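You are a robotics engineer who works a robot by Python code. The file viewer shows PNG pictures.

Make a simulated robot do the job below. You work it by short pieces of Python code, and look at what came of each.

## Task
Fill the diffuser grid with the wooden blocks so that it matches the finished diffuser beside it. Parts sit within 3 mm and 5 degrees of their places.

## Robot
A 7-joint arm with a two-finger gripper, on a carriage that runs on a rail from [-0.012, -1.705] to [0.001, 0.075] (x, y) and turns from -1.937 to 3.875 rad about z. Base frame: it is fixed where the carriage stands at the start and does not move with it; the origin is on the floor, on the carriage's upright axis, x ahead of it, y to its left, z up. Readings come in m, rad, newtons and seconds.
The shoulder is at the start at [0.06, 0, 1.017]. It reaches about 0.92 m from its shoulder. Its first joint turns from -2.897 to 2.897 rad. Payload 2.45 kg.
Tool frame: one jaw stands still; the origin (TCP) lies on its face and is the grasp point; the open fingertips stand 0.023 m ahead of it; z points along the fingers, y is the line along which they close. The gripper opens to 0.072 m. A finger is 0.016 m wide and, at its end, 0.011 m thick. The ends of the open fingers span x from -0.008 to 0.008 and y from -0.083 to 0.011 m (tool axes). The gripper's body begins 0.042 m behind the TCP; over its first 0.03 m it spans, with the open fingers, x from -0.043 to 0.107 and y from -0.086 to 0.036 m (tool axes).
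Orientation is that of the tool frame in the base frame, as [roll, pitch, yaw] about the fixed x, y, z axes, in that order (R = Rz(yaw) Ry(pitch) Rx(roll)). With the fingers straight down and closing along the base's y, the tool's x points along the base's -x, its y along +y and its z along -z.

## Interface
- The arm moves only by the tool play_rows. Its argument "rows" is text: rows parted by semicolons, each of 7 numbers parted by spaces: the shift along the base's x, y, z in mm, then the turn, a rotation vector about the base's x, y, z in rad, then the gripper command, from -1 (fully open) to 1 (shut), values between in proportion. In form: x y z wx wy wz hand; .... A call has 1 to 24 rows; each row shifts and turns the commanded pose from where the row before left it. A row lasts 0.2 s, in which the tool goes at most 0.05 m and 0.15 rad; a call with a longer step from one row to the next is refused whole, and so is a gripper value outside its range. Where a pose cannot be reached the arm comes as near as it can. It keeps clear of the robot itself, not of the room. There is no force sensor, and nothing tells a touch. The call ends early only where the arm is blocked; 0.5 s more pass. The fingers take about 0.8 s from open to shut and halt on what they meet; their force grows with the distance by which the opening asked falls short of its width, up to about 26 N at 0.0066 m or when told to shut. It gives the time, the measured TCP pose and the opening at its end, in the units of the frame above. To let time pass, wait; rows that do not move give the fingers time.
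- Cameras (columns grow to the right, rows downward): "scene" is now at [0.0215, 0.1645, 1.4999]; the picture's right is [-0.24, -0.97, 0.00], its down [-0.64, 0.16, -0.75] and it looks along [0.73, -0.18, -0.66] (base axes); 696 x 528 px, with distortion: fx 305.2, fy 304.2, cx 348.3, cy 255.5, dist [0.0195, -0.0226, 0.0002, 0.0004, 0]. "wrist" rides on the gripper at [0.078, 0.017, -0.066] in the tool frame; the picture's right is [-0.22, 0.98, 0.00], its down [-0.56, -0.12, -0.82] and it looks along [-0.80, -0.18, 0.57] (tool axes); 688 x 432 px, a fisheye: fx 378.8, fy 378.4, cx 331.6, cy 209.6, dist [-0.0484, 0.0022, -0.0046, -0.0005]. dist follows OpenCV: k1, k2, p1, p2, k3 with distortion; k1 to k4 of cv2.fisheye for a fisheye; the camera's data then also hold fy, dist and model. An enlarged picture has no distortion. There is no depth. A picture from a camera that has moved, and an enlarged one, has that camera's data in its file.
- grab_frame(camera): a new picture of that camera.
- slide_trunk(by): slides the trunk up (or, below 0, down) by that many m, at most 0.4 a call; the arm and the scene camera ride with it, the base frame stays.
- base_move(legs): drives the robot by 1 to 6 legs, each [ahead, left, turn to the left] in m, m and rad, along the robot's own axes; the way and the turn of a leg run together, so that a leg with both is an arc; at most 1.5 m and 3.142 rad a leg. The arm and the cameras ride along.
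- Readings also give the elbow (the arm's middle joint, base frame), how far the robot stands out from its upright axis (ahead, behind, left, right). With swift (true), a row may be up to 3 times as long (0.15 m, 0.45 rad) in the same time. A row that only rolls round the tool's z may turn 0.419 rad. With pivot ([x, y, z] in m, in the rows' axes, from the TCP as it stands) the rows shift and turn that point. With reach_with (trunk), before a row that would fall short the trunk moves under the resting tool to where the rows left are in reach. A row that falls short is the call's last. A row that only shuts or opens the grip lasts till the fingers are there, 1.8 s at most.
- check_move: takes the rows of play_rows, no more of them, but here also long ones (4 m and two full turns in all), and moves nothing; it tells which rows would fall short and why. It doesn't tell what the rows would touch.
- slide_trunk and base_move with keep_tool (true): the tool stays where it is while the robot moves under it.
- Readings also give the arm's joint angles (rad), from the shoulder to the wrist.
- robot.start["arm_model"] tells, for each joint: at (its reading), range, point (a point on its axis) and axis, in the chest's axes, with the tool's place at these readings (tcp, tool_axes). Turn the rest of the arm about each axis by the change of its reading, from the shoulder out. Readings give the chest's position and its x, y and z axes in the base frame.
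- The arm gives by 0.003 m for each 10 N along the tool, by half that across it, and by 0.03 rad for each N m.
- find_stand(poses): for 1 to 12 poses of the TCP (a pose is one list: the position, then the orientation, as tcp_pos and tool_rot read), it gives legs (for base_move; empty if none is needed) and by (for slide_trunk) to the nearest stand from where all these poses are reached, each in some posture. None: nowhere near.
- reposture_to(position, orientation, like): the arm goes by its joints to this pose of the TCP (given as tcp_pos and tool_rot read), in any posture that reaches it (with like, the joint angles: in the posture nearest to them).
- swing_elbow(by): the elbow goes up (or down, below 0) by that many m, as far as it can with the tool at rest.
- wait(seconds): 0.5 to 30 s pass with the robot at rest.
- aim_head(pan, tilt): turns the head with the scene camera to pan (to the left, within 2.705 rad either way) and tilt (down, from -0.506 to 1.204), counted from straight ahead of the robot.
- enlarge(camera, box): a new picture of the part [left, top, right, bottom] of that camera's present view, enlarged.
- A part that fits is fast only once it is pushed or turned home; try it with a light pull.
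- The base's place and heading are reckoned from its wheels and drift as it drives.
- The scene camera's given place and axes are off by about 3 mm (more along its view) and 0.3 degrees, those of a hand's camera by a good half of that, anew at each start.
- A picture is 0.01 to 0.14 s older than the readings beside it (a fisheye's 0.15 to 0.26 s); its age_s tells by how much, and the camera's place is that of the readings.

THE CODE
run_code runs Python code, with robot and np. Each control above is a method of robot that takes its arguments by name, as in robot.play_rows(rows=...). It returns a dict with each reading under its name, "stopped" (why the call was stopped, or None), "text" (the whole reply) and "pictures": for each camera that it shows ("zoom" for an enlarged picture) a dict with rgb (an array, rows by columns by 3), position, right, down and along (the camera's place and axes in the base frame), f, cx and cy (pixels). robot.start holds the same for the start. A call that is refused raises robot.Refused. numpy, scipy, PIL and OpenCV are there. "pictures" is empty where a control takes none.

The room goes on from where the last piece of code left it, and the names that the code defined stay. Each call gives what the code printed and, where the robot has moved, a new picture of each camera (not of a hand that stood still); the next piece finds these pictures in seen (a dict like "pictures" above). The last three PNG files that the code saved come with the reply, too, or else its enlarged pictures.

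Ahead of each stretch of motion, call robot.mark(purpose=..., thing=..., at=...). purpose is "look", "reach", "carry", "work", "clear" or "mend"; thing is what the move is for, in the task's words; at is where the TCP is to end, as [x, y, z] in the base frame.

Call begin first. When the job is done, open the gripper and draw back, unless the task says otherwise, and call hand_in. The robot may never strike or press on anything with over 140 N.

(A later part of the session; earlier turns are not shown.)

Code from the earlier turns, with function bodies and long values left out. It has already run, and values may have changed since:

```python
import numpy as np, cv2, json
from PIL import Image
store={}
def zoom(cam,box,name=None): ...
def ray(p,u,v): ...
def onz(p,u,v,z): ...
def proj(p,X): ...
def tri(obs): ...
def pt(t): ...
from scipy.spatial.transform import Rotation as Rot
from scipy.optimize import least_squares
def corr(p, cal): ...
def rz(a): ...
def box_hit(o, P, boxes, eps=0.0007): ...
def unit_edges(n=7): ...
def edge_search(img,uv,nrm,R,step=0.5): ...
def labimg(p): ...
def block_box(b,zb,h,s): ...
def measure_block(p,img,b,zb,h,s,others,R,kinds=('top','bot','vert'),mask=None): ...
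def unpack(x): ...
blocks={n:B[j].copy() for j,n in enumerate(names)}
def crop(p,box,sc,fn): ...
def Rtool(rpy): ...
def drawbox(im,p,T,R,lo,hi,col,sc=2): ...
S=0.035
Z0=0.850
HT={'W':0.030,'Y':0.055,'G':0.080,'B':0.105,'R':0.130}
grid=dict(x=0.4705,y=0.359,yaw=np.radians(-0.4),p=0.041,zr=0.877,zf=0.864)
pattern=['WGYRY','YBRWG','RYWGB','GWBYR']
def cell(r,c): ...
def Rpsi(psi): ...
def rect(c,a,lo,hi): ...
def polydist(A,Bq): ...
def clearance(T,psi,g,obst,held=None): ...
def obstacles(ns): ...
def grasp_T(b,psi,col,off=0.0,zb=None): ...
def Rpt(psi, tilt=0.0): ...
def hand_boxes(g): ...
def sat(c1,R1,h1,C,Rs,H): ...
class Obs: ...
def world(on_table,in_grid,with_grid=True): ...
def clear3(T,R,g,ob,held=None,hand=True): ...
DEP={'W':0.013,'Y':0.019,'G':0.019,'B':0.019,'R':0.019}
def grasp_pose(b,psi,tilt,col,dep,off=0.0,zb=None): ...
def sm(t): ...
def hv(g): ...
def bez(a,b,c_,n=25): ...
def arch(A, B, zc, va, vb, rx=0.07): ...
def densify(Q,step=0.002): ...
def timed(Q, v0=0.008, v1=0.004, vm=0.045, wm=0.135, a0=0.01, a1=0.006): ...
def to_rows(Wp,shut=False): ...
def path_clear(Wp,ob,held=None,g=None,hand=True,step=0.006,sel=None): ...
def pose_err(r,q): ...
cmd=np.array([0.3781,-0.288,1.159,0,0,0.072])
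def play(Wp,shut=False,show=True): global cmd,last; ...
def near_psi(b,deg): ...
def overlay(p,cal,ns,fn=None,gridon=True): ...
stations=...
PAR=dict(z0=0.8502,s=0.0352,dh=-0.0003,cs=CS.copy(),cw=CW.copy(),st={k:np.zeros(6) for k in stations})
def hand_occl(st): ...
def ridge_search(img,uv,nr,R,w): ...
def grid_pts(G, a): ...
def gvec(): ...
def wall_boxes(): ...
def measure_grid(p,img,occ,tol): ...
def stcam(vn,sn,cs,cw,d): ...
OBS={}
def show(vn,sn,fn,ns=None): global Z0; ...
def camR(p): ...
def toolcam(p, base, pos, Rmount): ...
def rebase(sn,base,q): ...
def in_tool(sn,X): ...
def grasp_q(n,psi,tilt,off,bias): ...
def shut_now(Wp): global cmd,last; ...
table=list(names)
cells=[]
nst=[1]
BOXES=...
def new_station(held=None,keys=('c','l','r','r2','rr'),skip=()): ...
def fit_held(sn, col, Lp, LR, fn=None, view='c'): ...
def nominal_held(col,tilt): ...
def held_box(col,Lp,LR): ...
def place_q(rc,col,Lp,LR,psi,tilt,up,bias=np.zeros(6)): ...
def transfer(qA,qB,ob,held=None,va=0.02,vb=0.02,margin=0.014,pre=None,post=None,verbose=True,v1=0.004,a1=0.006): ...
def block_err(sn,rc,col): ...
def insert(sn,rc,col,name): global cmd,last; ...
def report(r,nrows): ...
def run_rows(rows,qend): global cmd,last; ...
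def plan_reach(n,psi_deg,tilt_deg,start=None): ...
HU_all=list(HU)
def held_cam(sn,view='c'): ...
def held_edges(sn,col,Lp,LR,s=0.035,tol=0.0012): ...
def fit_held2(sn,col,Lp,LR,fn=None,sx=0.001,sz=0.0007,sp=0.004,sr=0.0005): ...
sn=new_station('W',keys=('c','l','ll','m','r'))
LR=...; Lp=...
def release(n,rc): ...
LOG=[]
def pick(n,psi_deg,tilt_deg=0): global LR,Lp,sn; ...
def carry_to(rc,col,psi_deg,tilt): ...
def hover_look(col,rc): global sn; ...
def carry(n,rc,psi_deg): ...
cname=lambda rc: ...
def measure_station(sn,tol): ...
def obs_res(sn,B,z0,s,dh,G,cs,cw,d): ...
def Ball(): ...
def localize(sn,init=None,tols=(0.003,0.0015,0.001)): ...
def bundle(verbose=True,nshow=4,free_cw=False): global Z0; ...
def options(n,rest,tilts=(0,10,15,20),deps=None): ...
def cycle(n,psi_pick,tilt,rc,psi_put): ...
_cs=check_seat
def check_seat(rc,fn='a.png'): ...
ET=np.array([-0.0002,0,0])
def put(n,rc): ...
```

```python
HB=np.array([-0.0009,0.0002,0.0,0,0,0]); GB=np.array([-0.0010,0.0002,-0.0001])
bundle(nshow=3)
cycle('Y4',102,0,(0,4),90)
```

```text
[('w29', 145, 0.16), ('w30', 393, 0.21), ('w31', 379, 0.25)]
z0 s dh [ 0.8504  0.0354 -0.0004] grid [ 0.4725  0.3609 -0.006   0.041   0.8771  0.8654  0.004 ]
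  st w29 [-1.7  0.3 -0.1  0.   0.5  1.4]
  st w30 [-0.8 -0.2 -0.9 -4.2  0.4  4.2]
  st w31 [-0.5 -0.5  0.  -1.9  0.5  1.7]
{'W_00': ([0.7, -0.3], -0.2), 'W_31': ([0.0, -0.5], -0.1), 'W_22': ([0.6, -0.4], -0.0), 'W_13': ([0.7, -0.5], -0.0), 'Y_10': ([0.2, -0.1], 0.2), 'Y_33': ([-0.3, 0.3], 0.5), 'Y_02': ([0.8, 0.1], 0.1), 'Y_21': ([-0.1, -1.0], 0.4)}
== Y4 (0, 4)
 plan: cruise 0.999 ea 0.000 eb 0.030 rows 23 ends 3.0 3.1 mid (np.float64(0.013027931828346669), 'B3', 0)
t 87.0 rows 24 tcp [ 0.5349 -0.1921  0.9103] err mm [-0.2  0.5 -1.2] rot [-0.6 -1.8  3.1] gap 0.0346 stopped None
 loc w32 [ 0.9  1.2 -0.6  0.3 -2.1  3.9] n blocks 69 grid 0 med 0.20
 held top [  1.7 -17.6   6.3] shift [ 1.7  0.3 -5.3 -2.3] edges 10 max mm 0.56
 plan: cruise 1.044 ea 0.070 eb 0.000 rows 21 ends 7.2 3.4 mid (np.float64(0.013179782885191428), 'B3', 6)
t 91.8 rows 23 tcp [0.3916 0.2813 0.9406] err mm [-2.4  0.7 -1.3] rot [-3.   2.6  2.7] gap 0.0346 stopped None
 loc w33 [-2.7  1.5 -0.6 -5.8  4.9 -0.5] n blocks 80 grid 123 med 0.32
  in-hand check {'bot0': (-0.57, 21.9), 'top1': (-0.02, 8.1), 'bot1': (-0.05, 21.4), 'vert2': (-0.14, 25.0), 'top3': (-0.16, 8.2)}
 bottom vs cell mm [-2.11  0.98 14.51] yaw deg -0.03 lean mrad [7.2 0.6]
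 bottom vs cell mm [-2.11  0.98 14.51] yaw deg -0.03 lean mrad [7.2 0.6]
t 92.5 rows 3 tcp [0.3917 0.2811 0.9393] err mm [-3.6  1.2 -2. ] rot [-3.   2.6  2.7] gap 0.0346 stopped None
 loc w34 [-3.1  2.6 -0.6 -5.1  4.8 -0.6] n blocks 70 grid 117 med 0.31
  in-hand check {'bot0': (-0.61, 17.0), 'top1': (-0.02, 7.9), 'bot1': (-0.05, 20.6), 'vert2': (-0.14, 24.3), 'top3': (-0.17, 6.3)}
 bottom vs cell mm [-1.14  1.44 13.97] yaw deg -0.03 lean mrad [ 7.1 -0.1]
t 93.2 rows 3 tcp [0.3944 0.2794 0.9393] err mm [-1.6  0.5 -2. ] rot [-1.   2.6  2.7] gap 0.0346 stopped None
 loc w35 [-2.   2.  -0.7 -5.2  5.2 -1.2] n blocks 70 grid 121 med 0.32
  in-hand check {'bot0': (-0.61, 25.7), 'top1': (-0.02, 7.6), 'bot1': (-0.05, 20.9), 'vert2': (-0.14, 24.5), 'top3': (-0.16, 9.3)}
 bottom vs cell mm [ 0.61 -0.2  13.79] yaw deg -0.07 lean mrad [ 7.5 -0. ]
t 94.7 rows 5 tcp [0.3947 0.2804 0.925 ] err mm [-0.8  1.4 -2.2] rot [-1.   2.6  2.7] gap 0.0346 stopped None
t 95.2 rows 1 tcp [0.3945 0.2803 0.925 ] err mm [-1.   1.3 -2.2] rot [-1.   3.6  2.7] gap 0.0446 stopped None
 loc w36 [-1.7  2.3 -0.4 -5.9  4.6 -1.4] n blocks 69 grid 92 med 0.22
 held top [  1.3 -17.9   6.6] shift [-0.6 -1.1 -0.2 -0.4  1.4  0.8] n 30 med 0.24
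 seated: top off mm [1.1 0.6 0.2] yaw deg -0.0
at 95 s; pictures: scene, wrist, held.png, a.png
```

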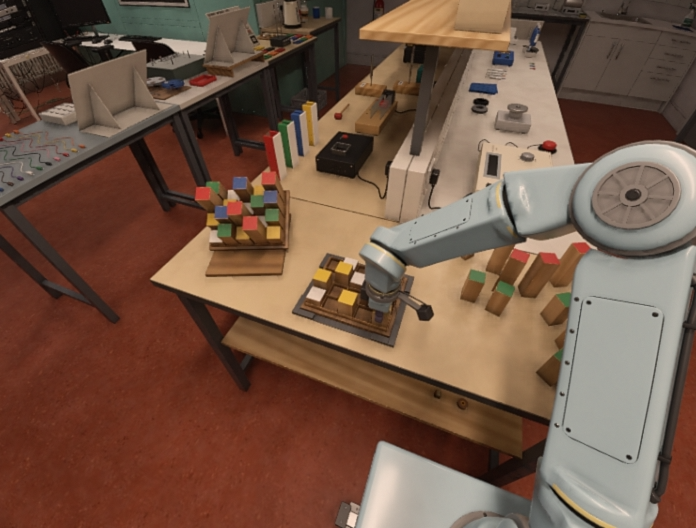

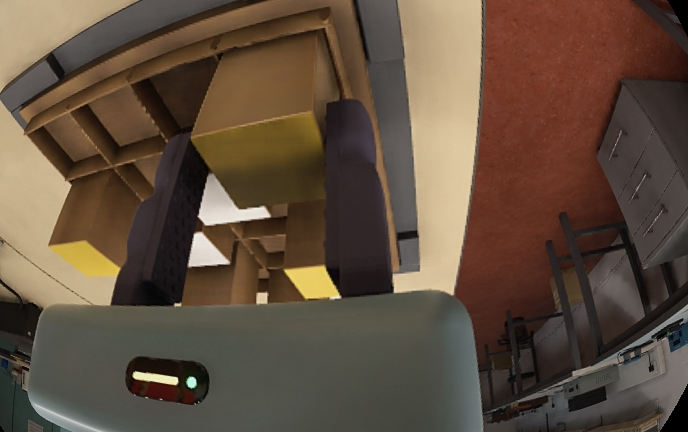

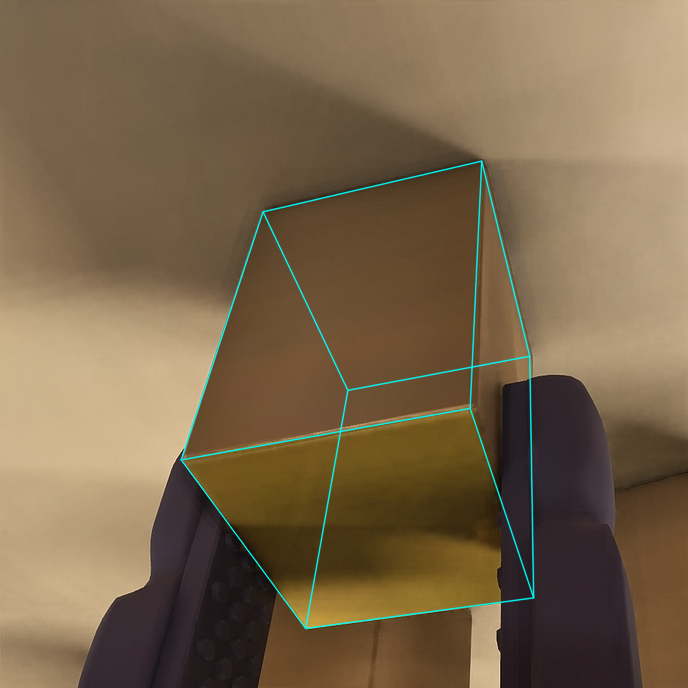

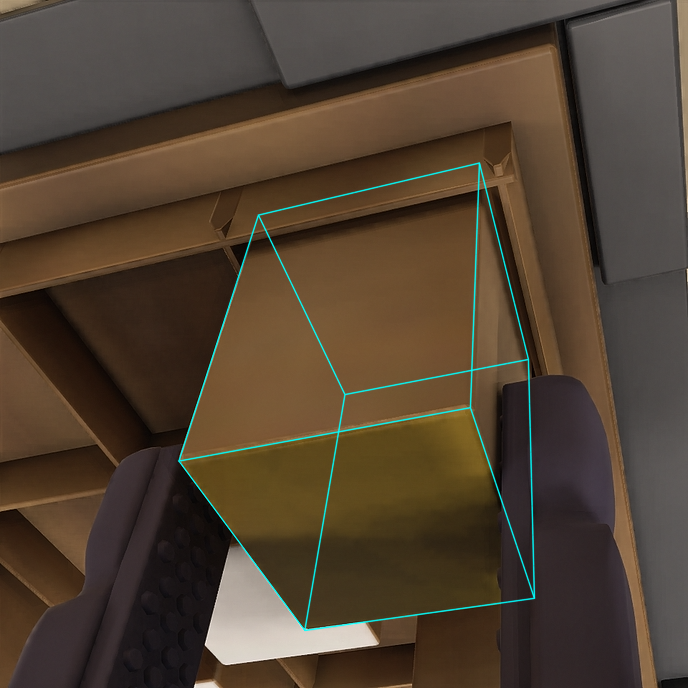

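```python
OBS.pop('w32',None); bundle(nshow=4)
DEP['G']=0.018
for o_ in (['G4','G3','G2','G1'],):
    for i,n in enumerate(o_): options(n,[m for m in table if m not in o_[:i+1]],(0,8,12,16))
```

```text
[('w33', 203, 0.32), ('w34', 187, 0.35), ('w35', 191, 0.35), ('w36', 276, 0.29)]
z0 s dh [ 0.8506  0.0354 -0.0004] grid [ 0.4729  0.3607 -0.0058  0.041   0.8772  0.8654  0.004 ]
  st w33 [-2.2  1.  -1.  -1.5  3.4  1.1]
  st w34 [-2.5  1.9 -0.9 -0.7  3.7  2. ]
  st w35 [-1.4  1.4 -1.  -1.4  3.7  0.8]
  st w36 [-1.2  1.8 -1.  -2.3  1.5  0.4]
{'W_00': ([0.7, -0.3], -0.2), 'W_31': ([0.0, -0.5], -0.1), 'W_22': ([0.7, -0.4], -0.0), 'W_13': ([0.7, -0.5], -0.0), 'Y_10': ([0.3, -0.1], 0.2), 'Y_33': ([-0.3, 0.2], 0.6), 'Y_02': ([0.9, 0.1], 0.1), 'Y_21': ([0.0, -1.0], 0.3), 'Y_04': ([1.0, 0.1], 0.2)}
G4
   t 0  -130:  22.0 B3/4 |   -40:  23.6 B3/4 |    50:  22.0 B3/4
   t 8  -130:  23.1 B3/4 |   -40:  32.6 B3/4 |    50:  23.1 B3/3
   t 12  -130:  23.2 B3/4 |   -40:  38.0 B3/4 |    50:  23.1 B3/3
   t 16  -130:  23.2 B3/4 |   -40:  43.5 B3/4 |    50:  23.1 B3/3
G3
   t 0   -59:   4.8 R3/4 |    31:  19.3 R3/4 |   121:  -3.0 R3/4
   t 8   -59:   4.8 R3/4 |    31:  10.3 B3/4 |   121:  -1.7 R3/4
   t 12   -59:   4.8 R3/4 |    31:   4.6 B3/4 |   121:  -0.8 R3/4
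   t 16   -59:   4.8 R3/4 |    31:  -0.8 B3/4 |   121:   0.4 R3/4
G2
   t 0  -104:  -3.0 R2/4 |   -14:   7.2 G1/1 |    76:  -3.0 R2/4
   t 8  -104:  -4.3 R2/4 |   -14:   6.9 G1/1 |    76:  -3.4 R2/4
   t 12  -104:  -4.6 R2/4 |   -14:   6.9 G1/1 |    76:  -3.3 R2/4
   t 16  -104:  -4.7 R2/4 |   -14:   6.9 G1/1 |    76:  -2.9 R2/4
G1
   t 0   -92:  11.2 R2/4 |    -2:  -3.0 R2/4 |    88:  -3.0 R2/4
   t 8   -92:  19.4 R2/4 |    -2:   3.6 R2/4 |    88: -14.8 R2/4
   t 12   -92:  23.8 R2/4 |    -2:   7.2 R2/4 |    88: -20.3 R2/4
   t 16   -92:  28.3 R2/4 |    -2:  11.0 R2/4 |    88: -25.5 R2/4
at 95 s; pictures: none, as the robot has not moved
```

```python
_timed=timed
def timed(Q,v0=0.008,v1=0.004,vm=0.045,wm=0.135,a0=0.010,a1=0.006):
    W_=_timed(Q,v0,v1,vm,wm,a0,a1)
    if len(W_)>22: W_=_timed(Q,v0,v1,0.0485,0.145,a0*1.5,a1*1.3)
    return W_
HB=np.array([-0.0006,0.0002,-0.0002,0,0,0]); GB=np.array([-0.0007,0.0002,-0.0002])
cycle('G4',50,0,(0,1),0)
```

```text
== G4 (0, 1)
 plan: cruise 0.978 ea 0.000 eb 0.000 rows 15 ends 0.8 3.3 mid (np.float64(0.01843254371868152), 'G4', 0)
t 99.1 rows 16 tcp [ 0.4032 -0.0725  0.9343] err mm [-0.5  2.5 -1.5] rot [-1.7 -2.   2.3] gap 0.0352 stopped None
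 loc w37 [-0.3  1.9  0.3 -1.2  1.4  1.5] n blocks 238 grid 38 med 0.67
 held top [  2.1 -17.6   4.9] shift [ 0.5 -0.6  1.6 -0.3] edges 11 max mm 0.22
 plan: cruise 1.030 ea 0.000 eb 0.030 rows 20 ends 22.2 3.7 mid (np.float64(0.018326090608456334), 'cell02', 6)
t 103.6 rows 22 tcp [0.4132 0.4204 0.9653] err mm [-1.2  0.9 -0.5] rot [-2.6  0.   0.2] gap 0.0349 stopped None
 loc w38 [ 0.1  0.7 -0.4 -1.8 -1.9  0.1] n blocks 397 grid 72 med 0.30
  in-hand check {'bot0': (-0.32, 15.3), 'vert0': (0.44, 5.9), 'top1': (0.06, 28.0), 'bot1': (0.44, 20.9), 'vert2': (0.16, 29.7), 'top3': (-0.14, 12.8)}
 bottom vs cell mm [ 0.85  0.3  15.11] yaw deg 0.00 lean mrad [-2.1  1.5]
 bottom vs cell mm [ 0.85  0.3  15.11] yaw deg 0.00 lean mrad [-2.1  1.5]
t 104.3 rows 3 tcp [0.413  0.4203 0.9648] err mm [-0.6  1.   0.2] rot [-0.6  0.   0.2] gap 0.0349 stopped None
 loc w39 [-1.1  0.3  0.6 -1.3 -1.9  0. ] n blocks 391 grid 65 med 0.33
  in-hand check {'bot0': (-0.33, 15.1), 'vert0': (0.44, 6.9), 'top1': (0.06, 30.4), 'bot1': (0.43, 25.1), 'vert2': (0.16, 32.7), 'top3': (-0.15, 13.5)}
 bottom vs cell mm [-1.07 -0.21 14.93] yaw deg 0.00 lean mrad [-2.1  0.9]
t 105.7 rows 5 tcp [0.4132 0.4215 0.95  ] err mm [-0.9  2.1 -0.1] rot [-0.6  0.   1.2] gap 0.0349 stopped None
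t 106.2 rows 1 tcp [0.4124 0.4186 0.9501] err mm [-1.7 -0.8  0. ] rot [-0.6  0.   0.2] gap 0.0447 stopped None
 loc w40 [-1.3 -0.2  0.1 -0.8 -1.4  0.7] n blocks 339 grid 43 med 0.34
 held top [  0.3 -18.1   5.5] shift [-0.9 -1.   0.3 -0.3  0.3  0.3] n 28 med 0.10
 seated: top off mm [ 0.9 -1.  -0.3] yaw deg -0.0
at 106 s; pictures: scene, wrist, held.png, a.png
```

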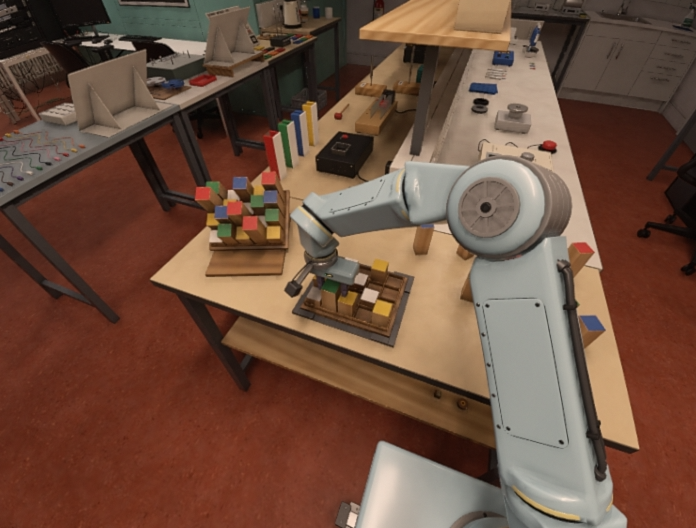

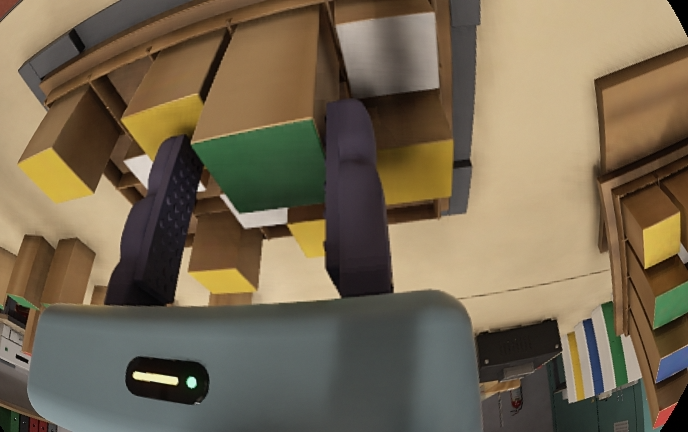

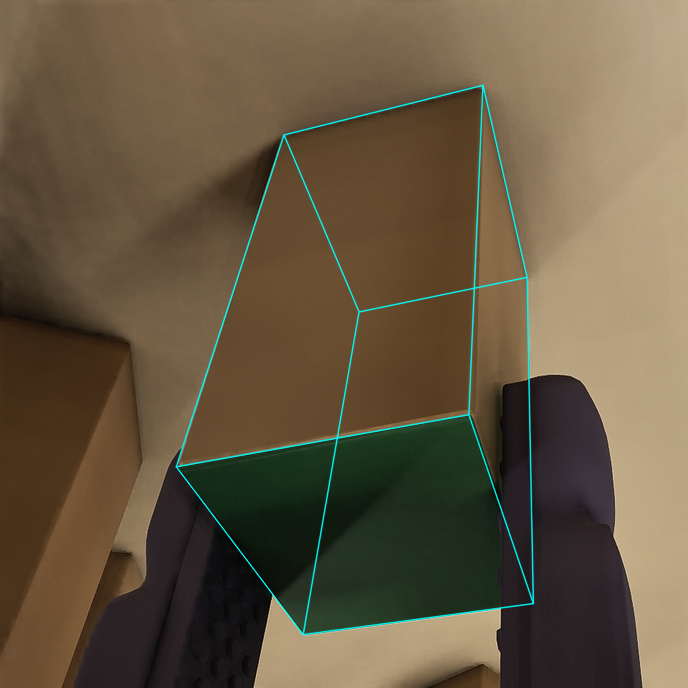

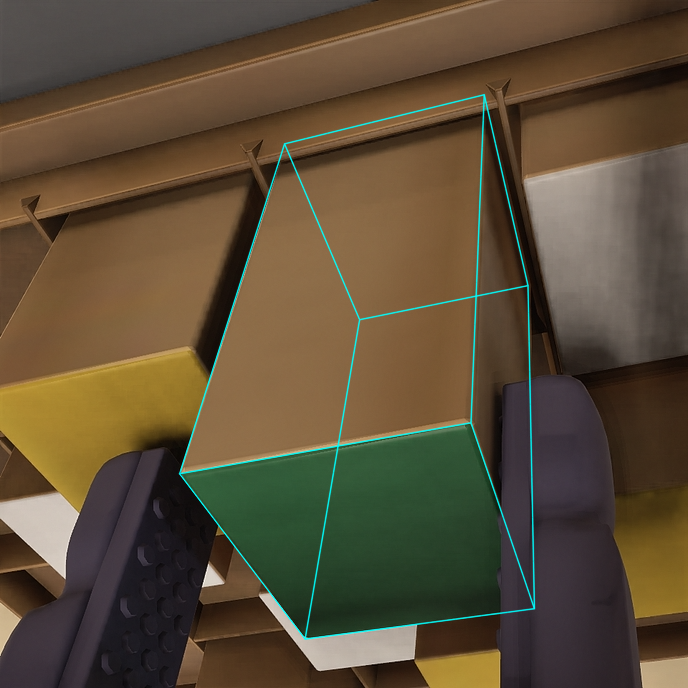

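```python
def show2(vn,sn,fn):
    q=stcam(vn,sn,PAR['cs'],PAR['cw'],PAR['st'][sn]); im=overlay(q,np.zeros(6),[])
    for rc in stations[sn]['cells']:
        c_,R_,h_=block_box(blocks[cname(rc)],grid['zf'],HT[pattern[rc[0]][rc[1]]],S)
        if ((c_-q['position'])@q['along'])>0.04: drawbox(im,q,c_,R_,(-h_[0],-h_[1],h_[2]-1e-5),h_,(255,0,255),1)
    Image.fromarray(im).save(fn)
show2('w39_c','w39','a.png'); show2('w40_c','w40','b.png'); show2('w40_l','w40','c.png')
for k in('w37','w38','w39','w40'): print(k,held_edges(k,'G',Lp,LR,tol=0.002))
```

```text
w37 {'bot0': (-0.02, 6.1), 'vert0': (0.09, 11.0), 'top1': (0.02, 23.7), 'bot1': (-0.08, 5.2), 'vert2': (0.12, 8.2), 'top3': (-0.07, 34.6)}
w38 {'bot0': (-0.32, 15.2), 'vert0': (0.45, 5.9), 'top1': (0.06, 28.3), 'bot1': (0.43, 21.2), 'vert2': (0.16, 29.4), 'top3': (-0.14, 12.8)}
w39 {'bot0': (-0.33, 15.5), 'vert0': (0.44, 6.5), 'top1': (0.06, 30.6), 'bot1': (0.43, 25.7), 'vert2': (0.16, 32.5), 'top3': (-0.15, 13.5)}
w40 {'bot0': (-1.69, 10.3), 'vert0': (0.64, 11.9), 'top1': (0.89, 29.4), 'bot1': (-2.0, 2.0), 'vert2': (0.64, 32.3), 'top3': (-0.69, 31.5)}
at 106 s; pictures: a.png, b.png, c.png
```

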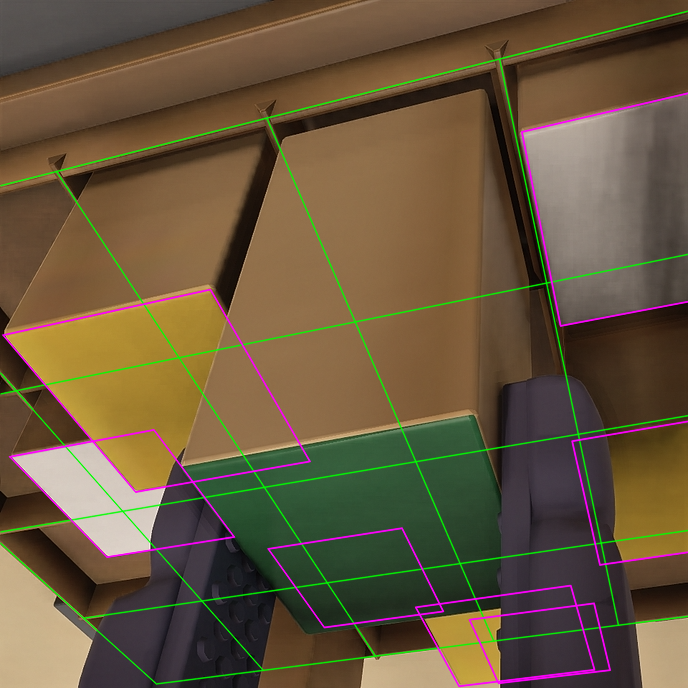

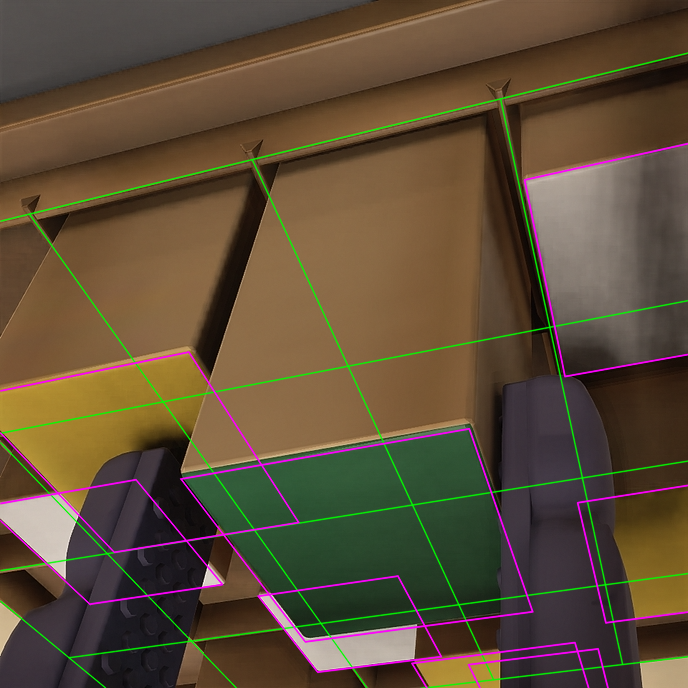

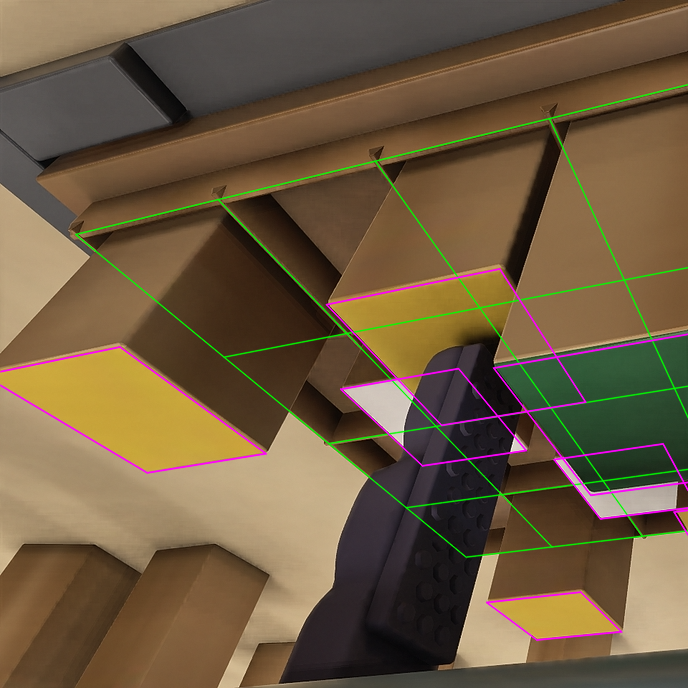

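```python
OBS.pop('w37',None); bundle(nshow=3)
ET=np.array([-0.0001,0,0]); HB=np.array([-0.0007,0.0002,-0.0002,0,0,0])
cycle('G3',31,0,(3,0),0)
```

```text
[('w38', 469, 0.25), ('w39', 456, 0.25), ('w40', 492, 0.23)]
z0 s dh [ 0.8505  0.0354 -0.0004] grid [ 0.4729  0.3607 -0.006   0.041   0.8772  0.8654  0.0039]
  st w38 [ 0.1  0.7 -0.2 -1.5 -1.6  0.1]
  st w39 [-1.   0.3  0.7 -1.1 -1.6 -0. ]
  st w40 [-1.2 -0.3  0.2 -0.4 -1.6  0.7]
{'W_00': ([0.8, -0.4], -0.1), 'W_31': ([0.0, -0.5], -0.1), 'W_22': ([0.7, -0.5], -0.0), 'W_13': ([0.8, -0.5], 0.1), 'Y_10': ([0.5, -0.2], 0.1), 'Y_33': ([-0.3, 0.2], 0.5), 'Y_02': ([0.8, 0.1], 0.6), 'Y_21': ([0.0, -0.9], 0.3), 'Y_04': ([1.0, -0.3], 0.2), 'G_01': ([0.7, -0.8], 0.1)}
== G3 (3, 0)
 plan: cruise 0.993 ea 0.000 eb 0.000 rows 19 ends 2.8 3.5 mid (np.float64(0.01749588413330771), 'cell01', 0)
t 111.2 rows 20 tcp [ 0.5609 -0.0877  0.9338] err mm [-1.   0.  -1.9] rot [-0.5  2.   1.4] gap 0.0347 stopped None
 loc w41 [-0.6 -0.5 -1.   0.4 -0.1  1.3] n blocks 265 grid 0 med 0.16
 held top [  0.3 -17.6   4. ] shift [ 0.5 -0.2 -0.1  0. ] edges 8 max mm 0.28
 plan: cruise 1.079 ea 0.000 eb 0.000 rows 20 ends 18.8 3.7 mid (np.float64(0.013936172369099956), 'R2', 6)
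t 115.8 rows 22 tcp [0.5335 0.4621 0.9635] err mm [-2.5  2.3 -1.4] rot [-1.6  3.   3.4] gap 0.0347 stopped None
 loc w42 [-2.  -0.  -0.9 -1.9 -0.2  3.5] n blocks 324 grid 58 med 0.21
  in-hand check {'bot0': (-0.48, 26.8), 'top1': (-0.01, 26.7), 'bot1': (0.39, 8.2), 'vert2': (0.23, 14.0), 'top3': (-0.03, 39.6)}
 bottom vs cell mm [-1.2  -0.37 14.61] yaw deg 0.20 lean mrad [-0.  2.]
 bottom vs cell mm [-1.2  -0.37 14.61] yaw deg 0.20 lean mrad [-0.  2.]
t 116.5 rows 3 tcp [0.5348 0.4609 0.9627] err mm [-2.   0.8 -1.5] rot [-1.6  3.   3.4] gap 0.0347 stopped None
 loc w43 [-1.6  0.2 -1.9 -2.3  0.2  3.5] n blocks 318 grid 53 med 0.22
  in-hand check {'bot0': (-0.46, 22.4), 'top1': (-0.01, 24.9), 'bot1': (0.39, 6.2), 'vert2': (0.23, 12.4), 'top3': (-0.03, 37.7)}
 bottom vs cell mm [-0.06  0.04 12.92] yaw deg 0.20 lean mrad [0.4 2.4]
t 117.8 rows 5 tcp [0.5356 0.4608 0.9497] err mm [-1.2  0.8 -0.7] rot [-1.6  3.   3.4] gap 0.0347 stopped None
t 118.4 rows 1 tcp [0.5358 0.4606 0.9497] err mm [-1.   0.6 -0.7] rot [-0.4  5.   3.4] gap 0.0447 stopped None
 loc w44 [-1.  -1.2 -0.6 -1.1  3.1  2.2] n blocks 280 grid 48 med 0.21
 held top [ -0.1 -18.1   5.3] shift [-0.9 -1.6  0.4 -0.2  0.6  0.3] n 28 med 0.06
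 seated: top off mm [ 0.9 -1.6 -0.4] yaw deg -0.0
at 118 s; pictures: scene, wrist, held.png, a.png
```

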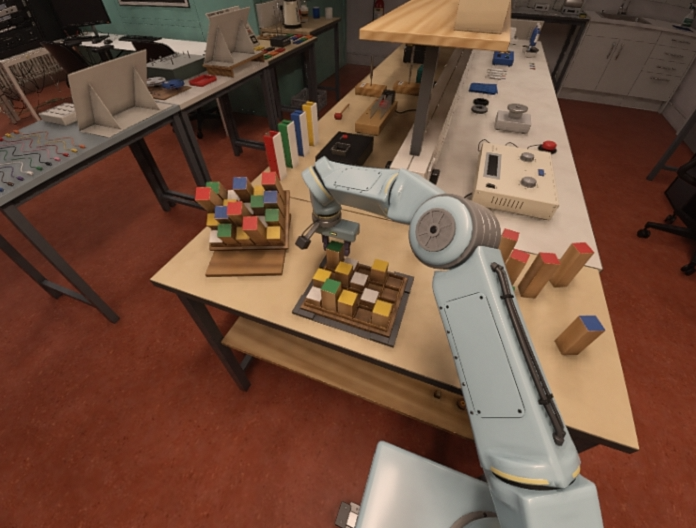

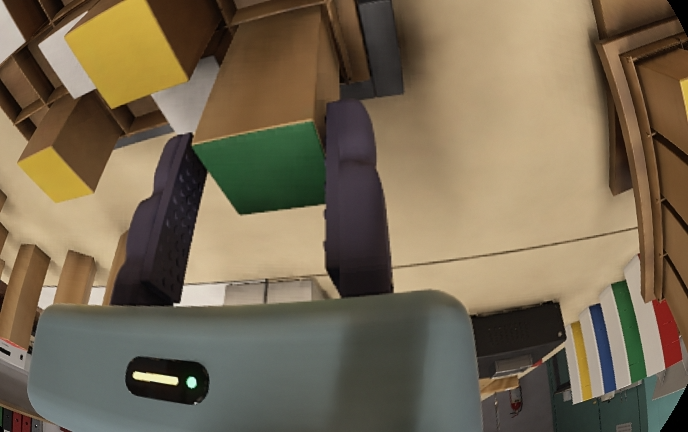

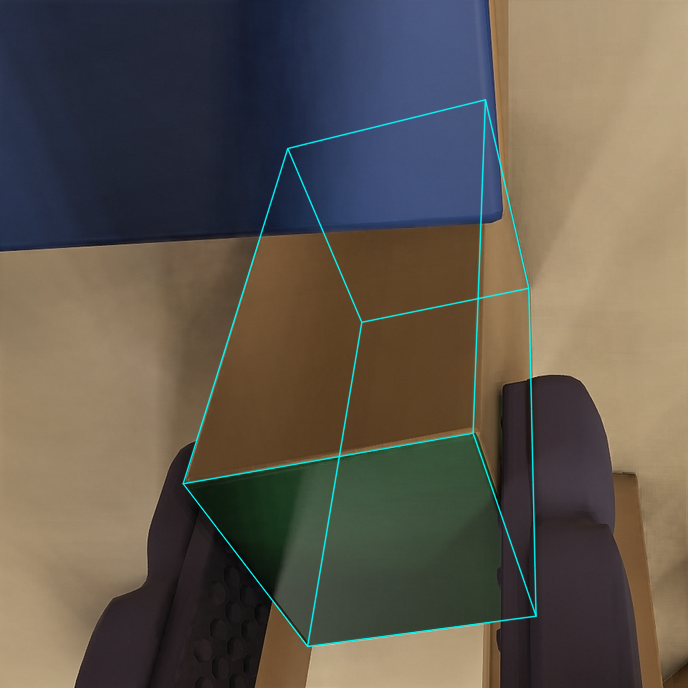

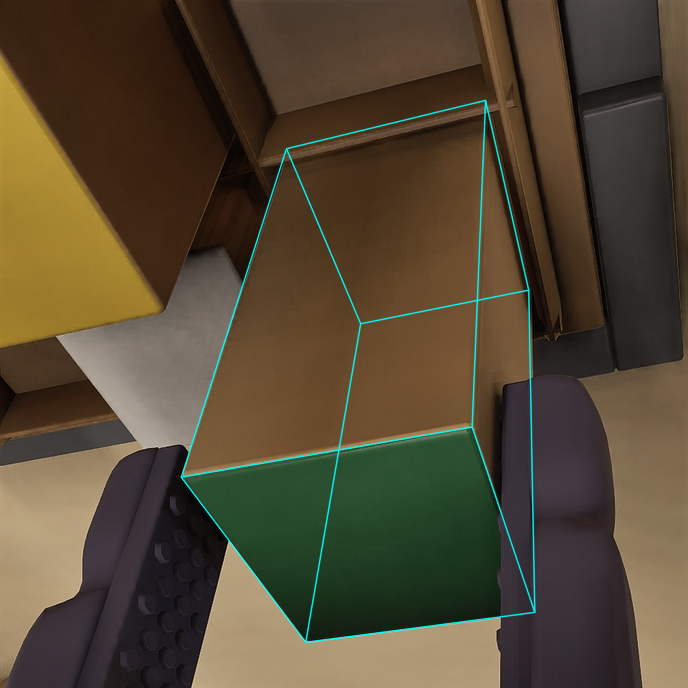

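```python
HB=np.array([-0.0010,0.0001,-0.0003,0,0,0])
cycle('G2',-14,0,(1,4),0)
```

```text
== G2 (1, 4)
 plan: cruise 0.993 ea 0.000 eb 0.000 rows 17 ends 3.2 4.0 mid (np.float64(0.018598482302318413), 'cell30', 0)
t 122.9 rows 18 tcp [0.5587 0.0444 0.935 ] err mm [-1.1  0.1 -0.7] rot [-3.3 -2.3  1.9] gap 0.0346 stopped None
 loc w45 [-0.5 -0.5  0.9 -2.4 -2.3  1.2] n blocks 154 grid 0 med 0.14
 held top [  0.6 -17.6   6.5] shift [ 0.2  0.3 -0.9 -2.9] edges 11 max mm 0.47
 plan: cruise 1.038 ea 0.070 eb 0.000 rows 16 ends 7.2 3.7 mid (np.float64(0.014656797394991455), 'G1', 6)
t 126.6 rows 18 tcp [0.4527 0.2956 0.9666] err mm [-1.1 -0.5 -0.8] rot [ 6.6 -1.  -0.6] gap 0.0346 stopped None
 loc w46 [-0.5 -0.4  0.2  4.2 -1.   0.6] n blocks 394 grid 47 med 0.28
  in-hand check {'bot0': (-0.49, 14.2), 'vert0': (0.58, 5.7), 'top1': (-0.07, 27.3), 'bot1': (-0.01, 0.5), 'vert2': (0.03, 18.2), 'top3': (-0.1, 36.5)}
 bottom vs cell mm [ 0.56 -0.18 15.71] yaw deg 0.04 lean mrad [ 0.9 -7. ]
 bottom vs cell mm [ 0.56 -0.18 15.71] yaw deg 0.04 lean mrad [ 0.9 -7. ]
t 128.0 rows 5 tcp [0.4533 0.2961 0.9518] err mm [-0.2 -0.1 -0.1] rot [ 4.6 -1.  -0.6] gap 0.0346 stopped None
t 128.6 rows 1 tcp [0.4532 0.2962 0.9518] err mm [-0.3  0.  -0.1] rot [ 4.6 -3.  -0.6] gap 0.0443 stopped None
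 loc w47 [-0.1  0.2 -0.2  3.6 -2.   0.2] n blocks 310 grid 48 med 0.27
 held top [  0.2 -18.    6.8] shift [-1.2 -0.4  0.1 -0.5 -0.3  0.9] n 28 med 0.16
 seated: top off mm [ 1.2 -0.4 -0.1] yaw deg -0.1
at 129 s; pictures: scene, wrist, held.png, a.png
```

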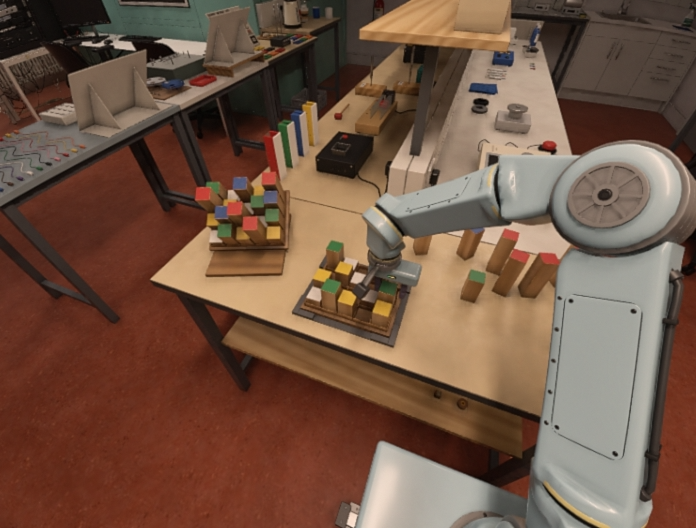

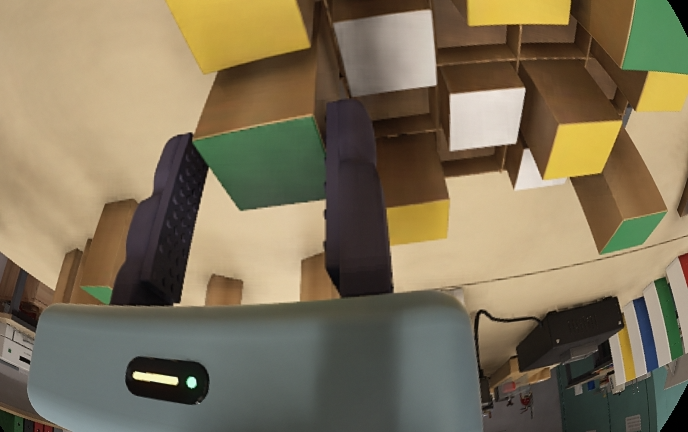

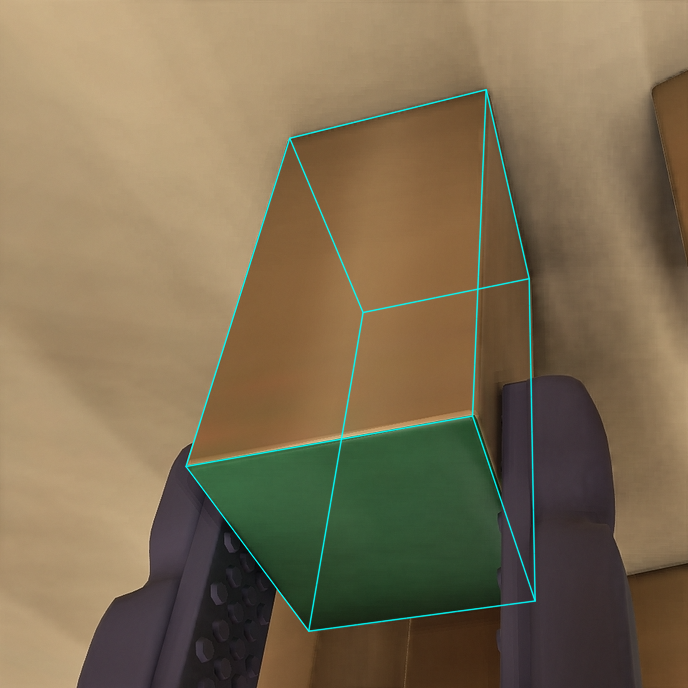

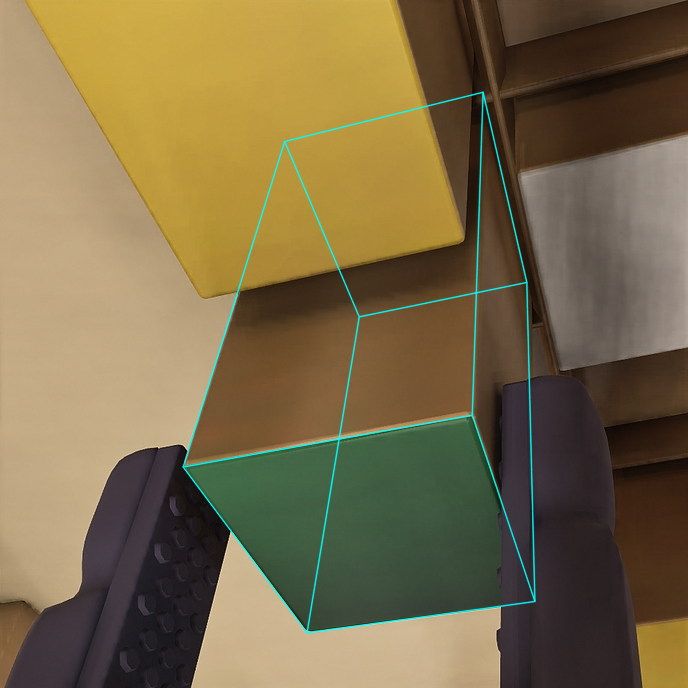

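```python
HB=np.array([-0.0009,0.0001,0.0,0,0,0])
cycle('G1',-2,15,(2,3),0)
```

```text
== G1 (2, 3)
 plan: cruise 0.995 ea 0.000 eb 0.000 rows 12 ends 2.9 3.8 mid (np.float64(0.019305690390469164), 'cell14', 0)
t 132.1 rows 13 tcp [0.5686 0.1096 0.9356] err mm [-1.   1.7 -1.4] rot [-4.5 -1.  -5.3] gap 0.0347 stopped None
 loc w48 [ 0.3 -0.5 -0.4 -3.6 -0.9 -3.9] n blocks 131 grid 0 med 0.23
 held top [ -0.7 -17.7   6.7] shift [ 0.3 -0.   0.1 -7.6] edges 10 max mm 0.35
 plan: cruise 1.051 ea 0.000 eb 0.050 rows 15 ends 10.1 3.4 mid (np.float64(0.015299592269686073), 'cell14', 6)
t 135.6 rows 17 tcp [0.4883 0.3384 0.9664] err mm [-3.6  1.8 -0.5] rot [ 0.6 -0.2 -1.5] gap 0.0347 stopped None
 loc w49 [-1.3  0.7  1.2  0.3  1.7 -0.9] n blocks 354 grid 20 med 0.25
  in-hand check {'bot0': (-0.28, 16.5), 'vert0': (0.44, 9.4), 'top1': (-0.01, 19.7), 'bot1': (0.2, 0.7), 'vert2': (0.16, 9.4), 'top3': (-0.05, 19.0)}
 bottom vs cell mm [-0.58  0.64 16.39] yaw deg 0.06 lean mrad [ 2.7 -7.6]
 bottom vs cell mm [-0.58  0.64 16.39] yaw deg 0.06 lean mrad [ 2.7 -7.6]
t 136.9 rows 5 tcp [0.4901 0.3364 0.9503] err mm [-2.1  0.2 -0.9] rot [-1.5  4.8 -0.1] gap 0.0347 stopped None
t 137.4 rows 1 tcp [0.4906 0.3375 0.9507] err mm [-1.6  1.3 -0.5] rot [-3.4  5.8 -2.6] gap 0.0448 stopped None
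 loc w50 [ 0.1 -0.3  0.5 -2.   7.5 -1.5] n blocks 335 grid 20 med 0.26
 held top [ -0.8 -16.3   7. ] shift [-1.4 -0.   0.2 -0.7  0.6  2.2] n 25 med 0.29
 seated: top off mm [ 1.5 -0.   0.2] yaw deg -0.1
at 137 s; pictures: scene, wrist, held.png, a.png
```

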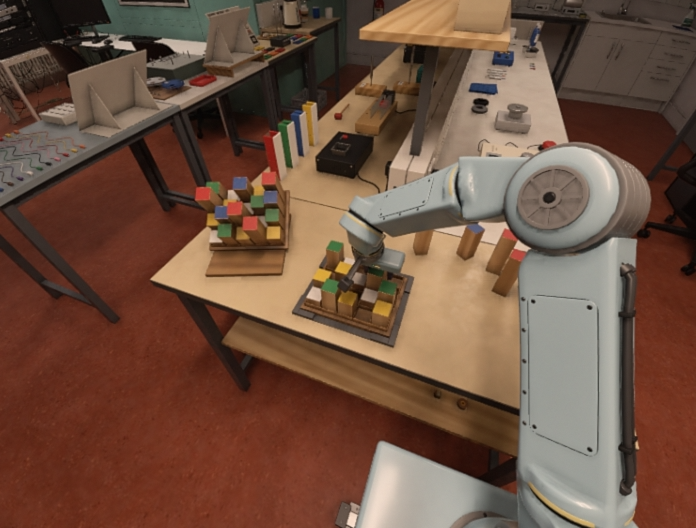

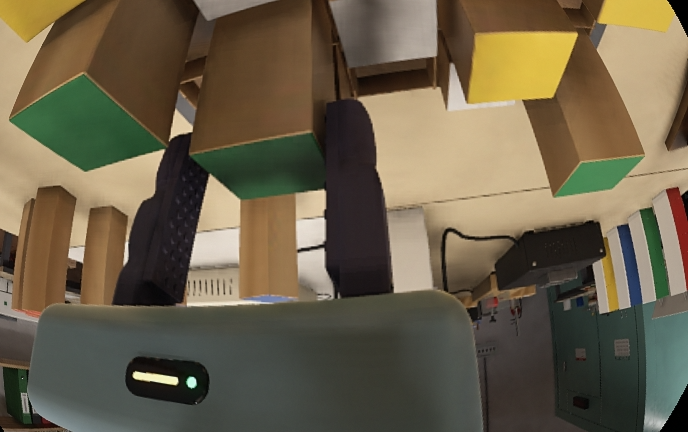

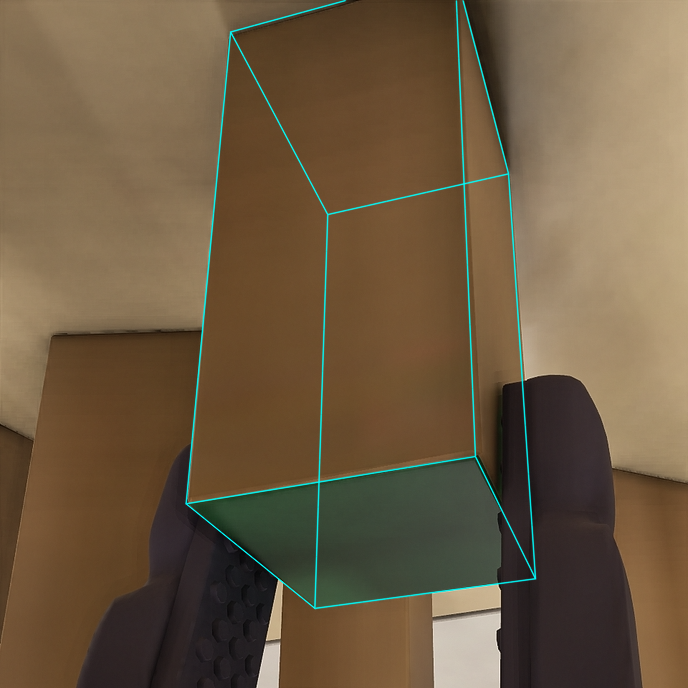

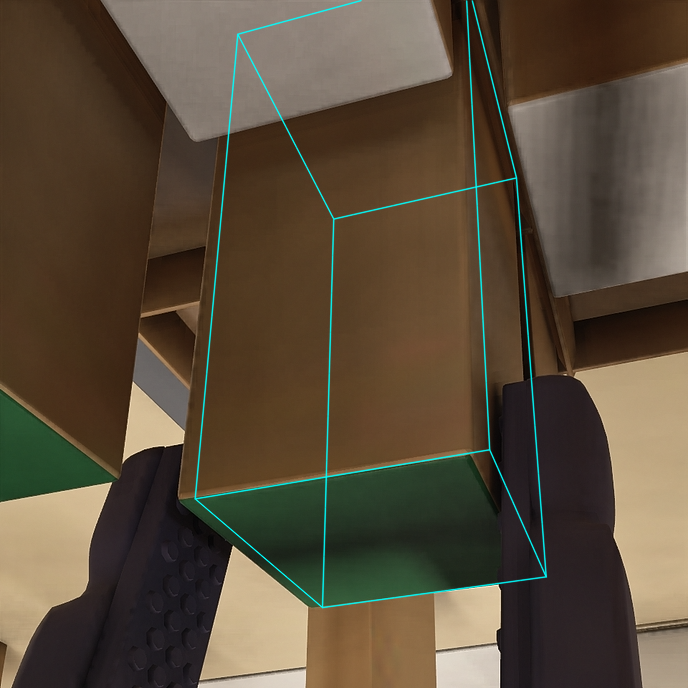

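```python
BOXES['u']=[170,0,430,30]; BOXES['ul']=[20,0,280,60]; BOXES['ur']=[380,0,620,40]
def tool_occ(sn,skip=None):
    st=stations[sn]; d=PAR['st'].get(sn,np.zeros(6)); R=Rot.from_rotvec(d[3:]).as_matrix()@st['R']; T=st['T']+d[:3]
    bx=[block_box(blocks[m],Z0,HT[m[0]],S) for m in st['table']]+[block_box(blocks[cname(rc)],grid['zf'],HT[cname(rc)[0]],S) for rc in st['cells'] if rc!=skip]+wall_boxes()
    return [(R.T@(c_-T),R.T@R_,h_) for c_,R_,h_ in bx]+[(np.array([0,0.007,-0.01]),np.eye(3),np.array([.0095,.0075,.035])),(np.array([0,-0.042,-0.01]),np.eye(3),np.array([.0095,.0085,.035]))]
def fit_held2(sn,col,Lp,LR,fn=None,sx=0.001,sz=0.0007,sp=0.004,sr=0.0005,sy=1e-5,skip=None,tols=(0.002,0.001,0.0007),quiet=False):
    views=[v for v in('c','u') if sn+'_'+v in store]; h=HT[col]; s=0.035; occ=tool_occ(sn,skip)
    piv=np.array([0,-0.0176,0.015])
    def pose(d):
        Rd=Rot.from_rotvec([d[3],d[2],0]).as_matrix(); return piv+Rd@(Lp-piv)+[d[0],d[4],d[1]],Rd@LR
    def pts(d,U):
        a,b=pose(d); return ((U-[0,0,1])*[s,s,h])@b.T+a
    d=np.zeros(5)
    for tol in tols:
        groups=[]
        for v in views:
            q=held_cam(sn,v); img=labimg(store[sn+'_'+v]); H,W=img.shape[:2]; o=q['position']
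            lo=LR.T@(o-Lp); fv=[lo[1]>s/2+.003,lo[0]<-s/2-.003,lo[1]<-s/2-.003,lo[0]>s/2+.003]
            for kind,i,U,D in HU_all:
                if kind=='bot' and not fv[i]: continue
                if kind=='vert' and fv[i]==fv[i-1]: continue
                if kind=='top' and v=='u': continue
                if kind!='top' and v=='c' and 'u' in views: continue
                # rounded edges: the outline lies a little inside the sharp box
                U=U.copy()
                if kind=='bot': U[:,2]+=0.0002/h; U[:,:2]*=1-0.0002/0.0175
                if kind=='vert': U[:,:2]*=1-0.00015/0.0175
                P=pts(d,U); uv=proj(q,P); t=proj(q,pts(d,U+0.01*D))-uv; t/=np.linalg.norm(t,axis=1)[:,None]; nr=np.stack([t[:,1],-t[:,0]],1)
                dep=(P-o)@q['along']; ok=(uv[:,0]>8)&(uv[:,0]<W-9)&(uv[:,1]>8)&(uv[:,1]<H-9)&~box_hit(o,P,occ,-0.001)
                if ok.sum()<3: continue
                e,s_=edge_search(img,uv[ok],nr[ok],max(3,tol*q['f']/dep.mean())); k=s_>2.0
                a=np.c_[U[ok],uv[ok]+e[:,None]*nr[ok],nr[ok],dep[ok]/q['f']][k]
                if len(a)>=8: groups+=[(kind+str(i)+'a',a[:len(a)//2],q),(kind+str(i)+'b',a[len(a)//2:],q)]
                elif len(a)>=3: groups.append((kind+str(i),a,q))
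        def f(d): return np.r_[[np.median(((proj(q,pts(d,a[:,:3]))-a[:,3:5])*a[:,5:7]).sum(1)*a[:,7])/0.0002 for _,a,q in groups],d/[sx,sz,sp,sr,sy]]
        so=least_squares(f,d,loss='soft_l1',x_scale=0.001); d=so.x
    Lp2,LR2=pose(d)
    if not quiet: print(' held top',np.round(Lp2*1000,1),'shift x z pitch roll y',np.round(d*1000,1),{g[0]:round(float(v*0.2),1) for g,v in zip(groups,so.fun)})
    if fn:
        v=views[-1]; im=np.ascontiguousarray(store[sn+'_'+v]['rgb'].copy()); drawbox(im,held_cam(sn,v),Lp2,LR2,(-s/2,-s/2,-h),(s/2,s/2,0),(0,255,255),1); Image.fromarray(im).save(fn)
    return Lp2,LR2
def seat_fit(s2,rc,fn):
    st=stations[s2]; d=PAR['st'][s2]; R=Rot.from_rotvec(d[3:]).as_matrix()@st['R']; T=st['T']+d[:3]; col=pattern[rc[0]][rc[1]]
    top=np.r_[cell(*rc),grid['zf']+HT[col]]
    L,LRr=fit_held2(s2,col,Lp,R.T@rz(grid['yaw']),fn=fn,sx=0.0015,sz=0.0015,sp=0.006,sr=0.006,sy=0.001,skip=rc)
    off=T+R@L-top; print(' seated: top off mm',np.round(off*1000,1),'lean mrad',np.round((R@LRr)[:2,2]*1000,1)); return off
ALLV=('c','u','l','ll','m','r','ul','ur')
def check_seat(rc,fn='a.png'):
    prev=PAR['st'][sn].copy(); prev[2]=0
    cells.remove(rc); s2=new_station(None,keys=ALLV); cells.append(rc)
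    col=pattern[rc[0]][rc[1]]; stations[s2]['held']=col; localize(s2,prev); stations[s2]['held']=None
    off=seat_fit(s2,rc,fn)
    blocks[cname(rc)]=np.r_[cell(*rc)+np.clip(off[:2],-0.001,0.001),grid['yaw']]; stations[s2]['cells']=list(cells); measure_station(s2,0.0012)
    assert abs(off[2])<0.002 and np.abs(off[:2]).max()<0.0028
OBS.pop('w50',None); OBS.pop('w48',None)
check_seat((2,3)); show2('w%d_u'%nst[0],'w%d'%nst[0],'b.png'); show2('w%d_r'%nst[0],'w%d'%nst[0],'c.png')
```

```text
loc w51 [ 0.1 -0.2  0.5 -2.1  7.6 -1.7] n blocks 569 grid 60 med 0.32
 held top [ -0.3 -18.4   6.7] shift x z pitch roll y [ 0.3 -0.  -2.4 -1.2 -0.8] {'top1a': -0.1, 'top1b': 0.1, 'top3a': -0.1, 'top3b': 0.1, 'bot0a': -0.0, 'bot0b': -0.0, 'vert2a': -0.2, 'vert2b': 0.2}
 seated: top off mm [ 0.9 -2.  -0. ] lean mrad [-2.4 -1.1]
at 137 s; pictures: a.png, b.png, c.png
```

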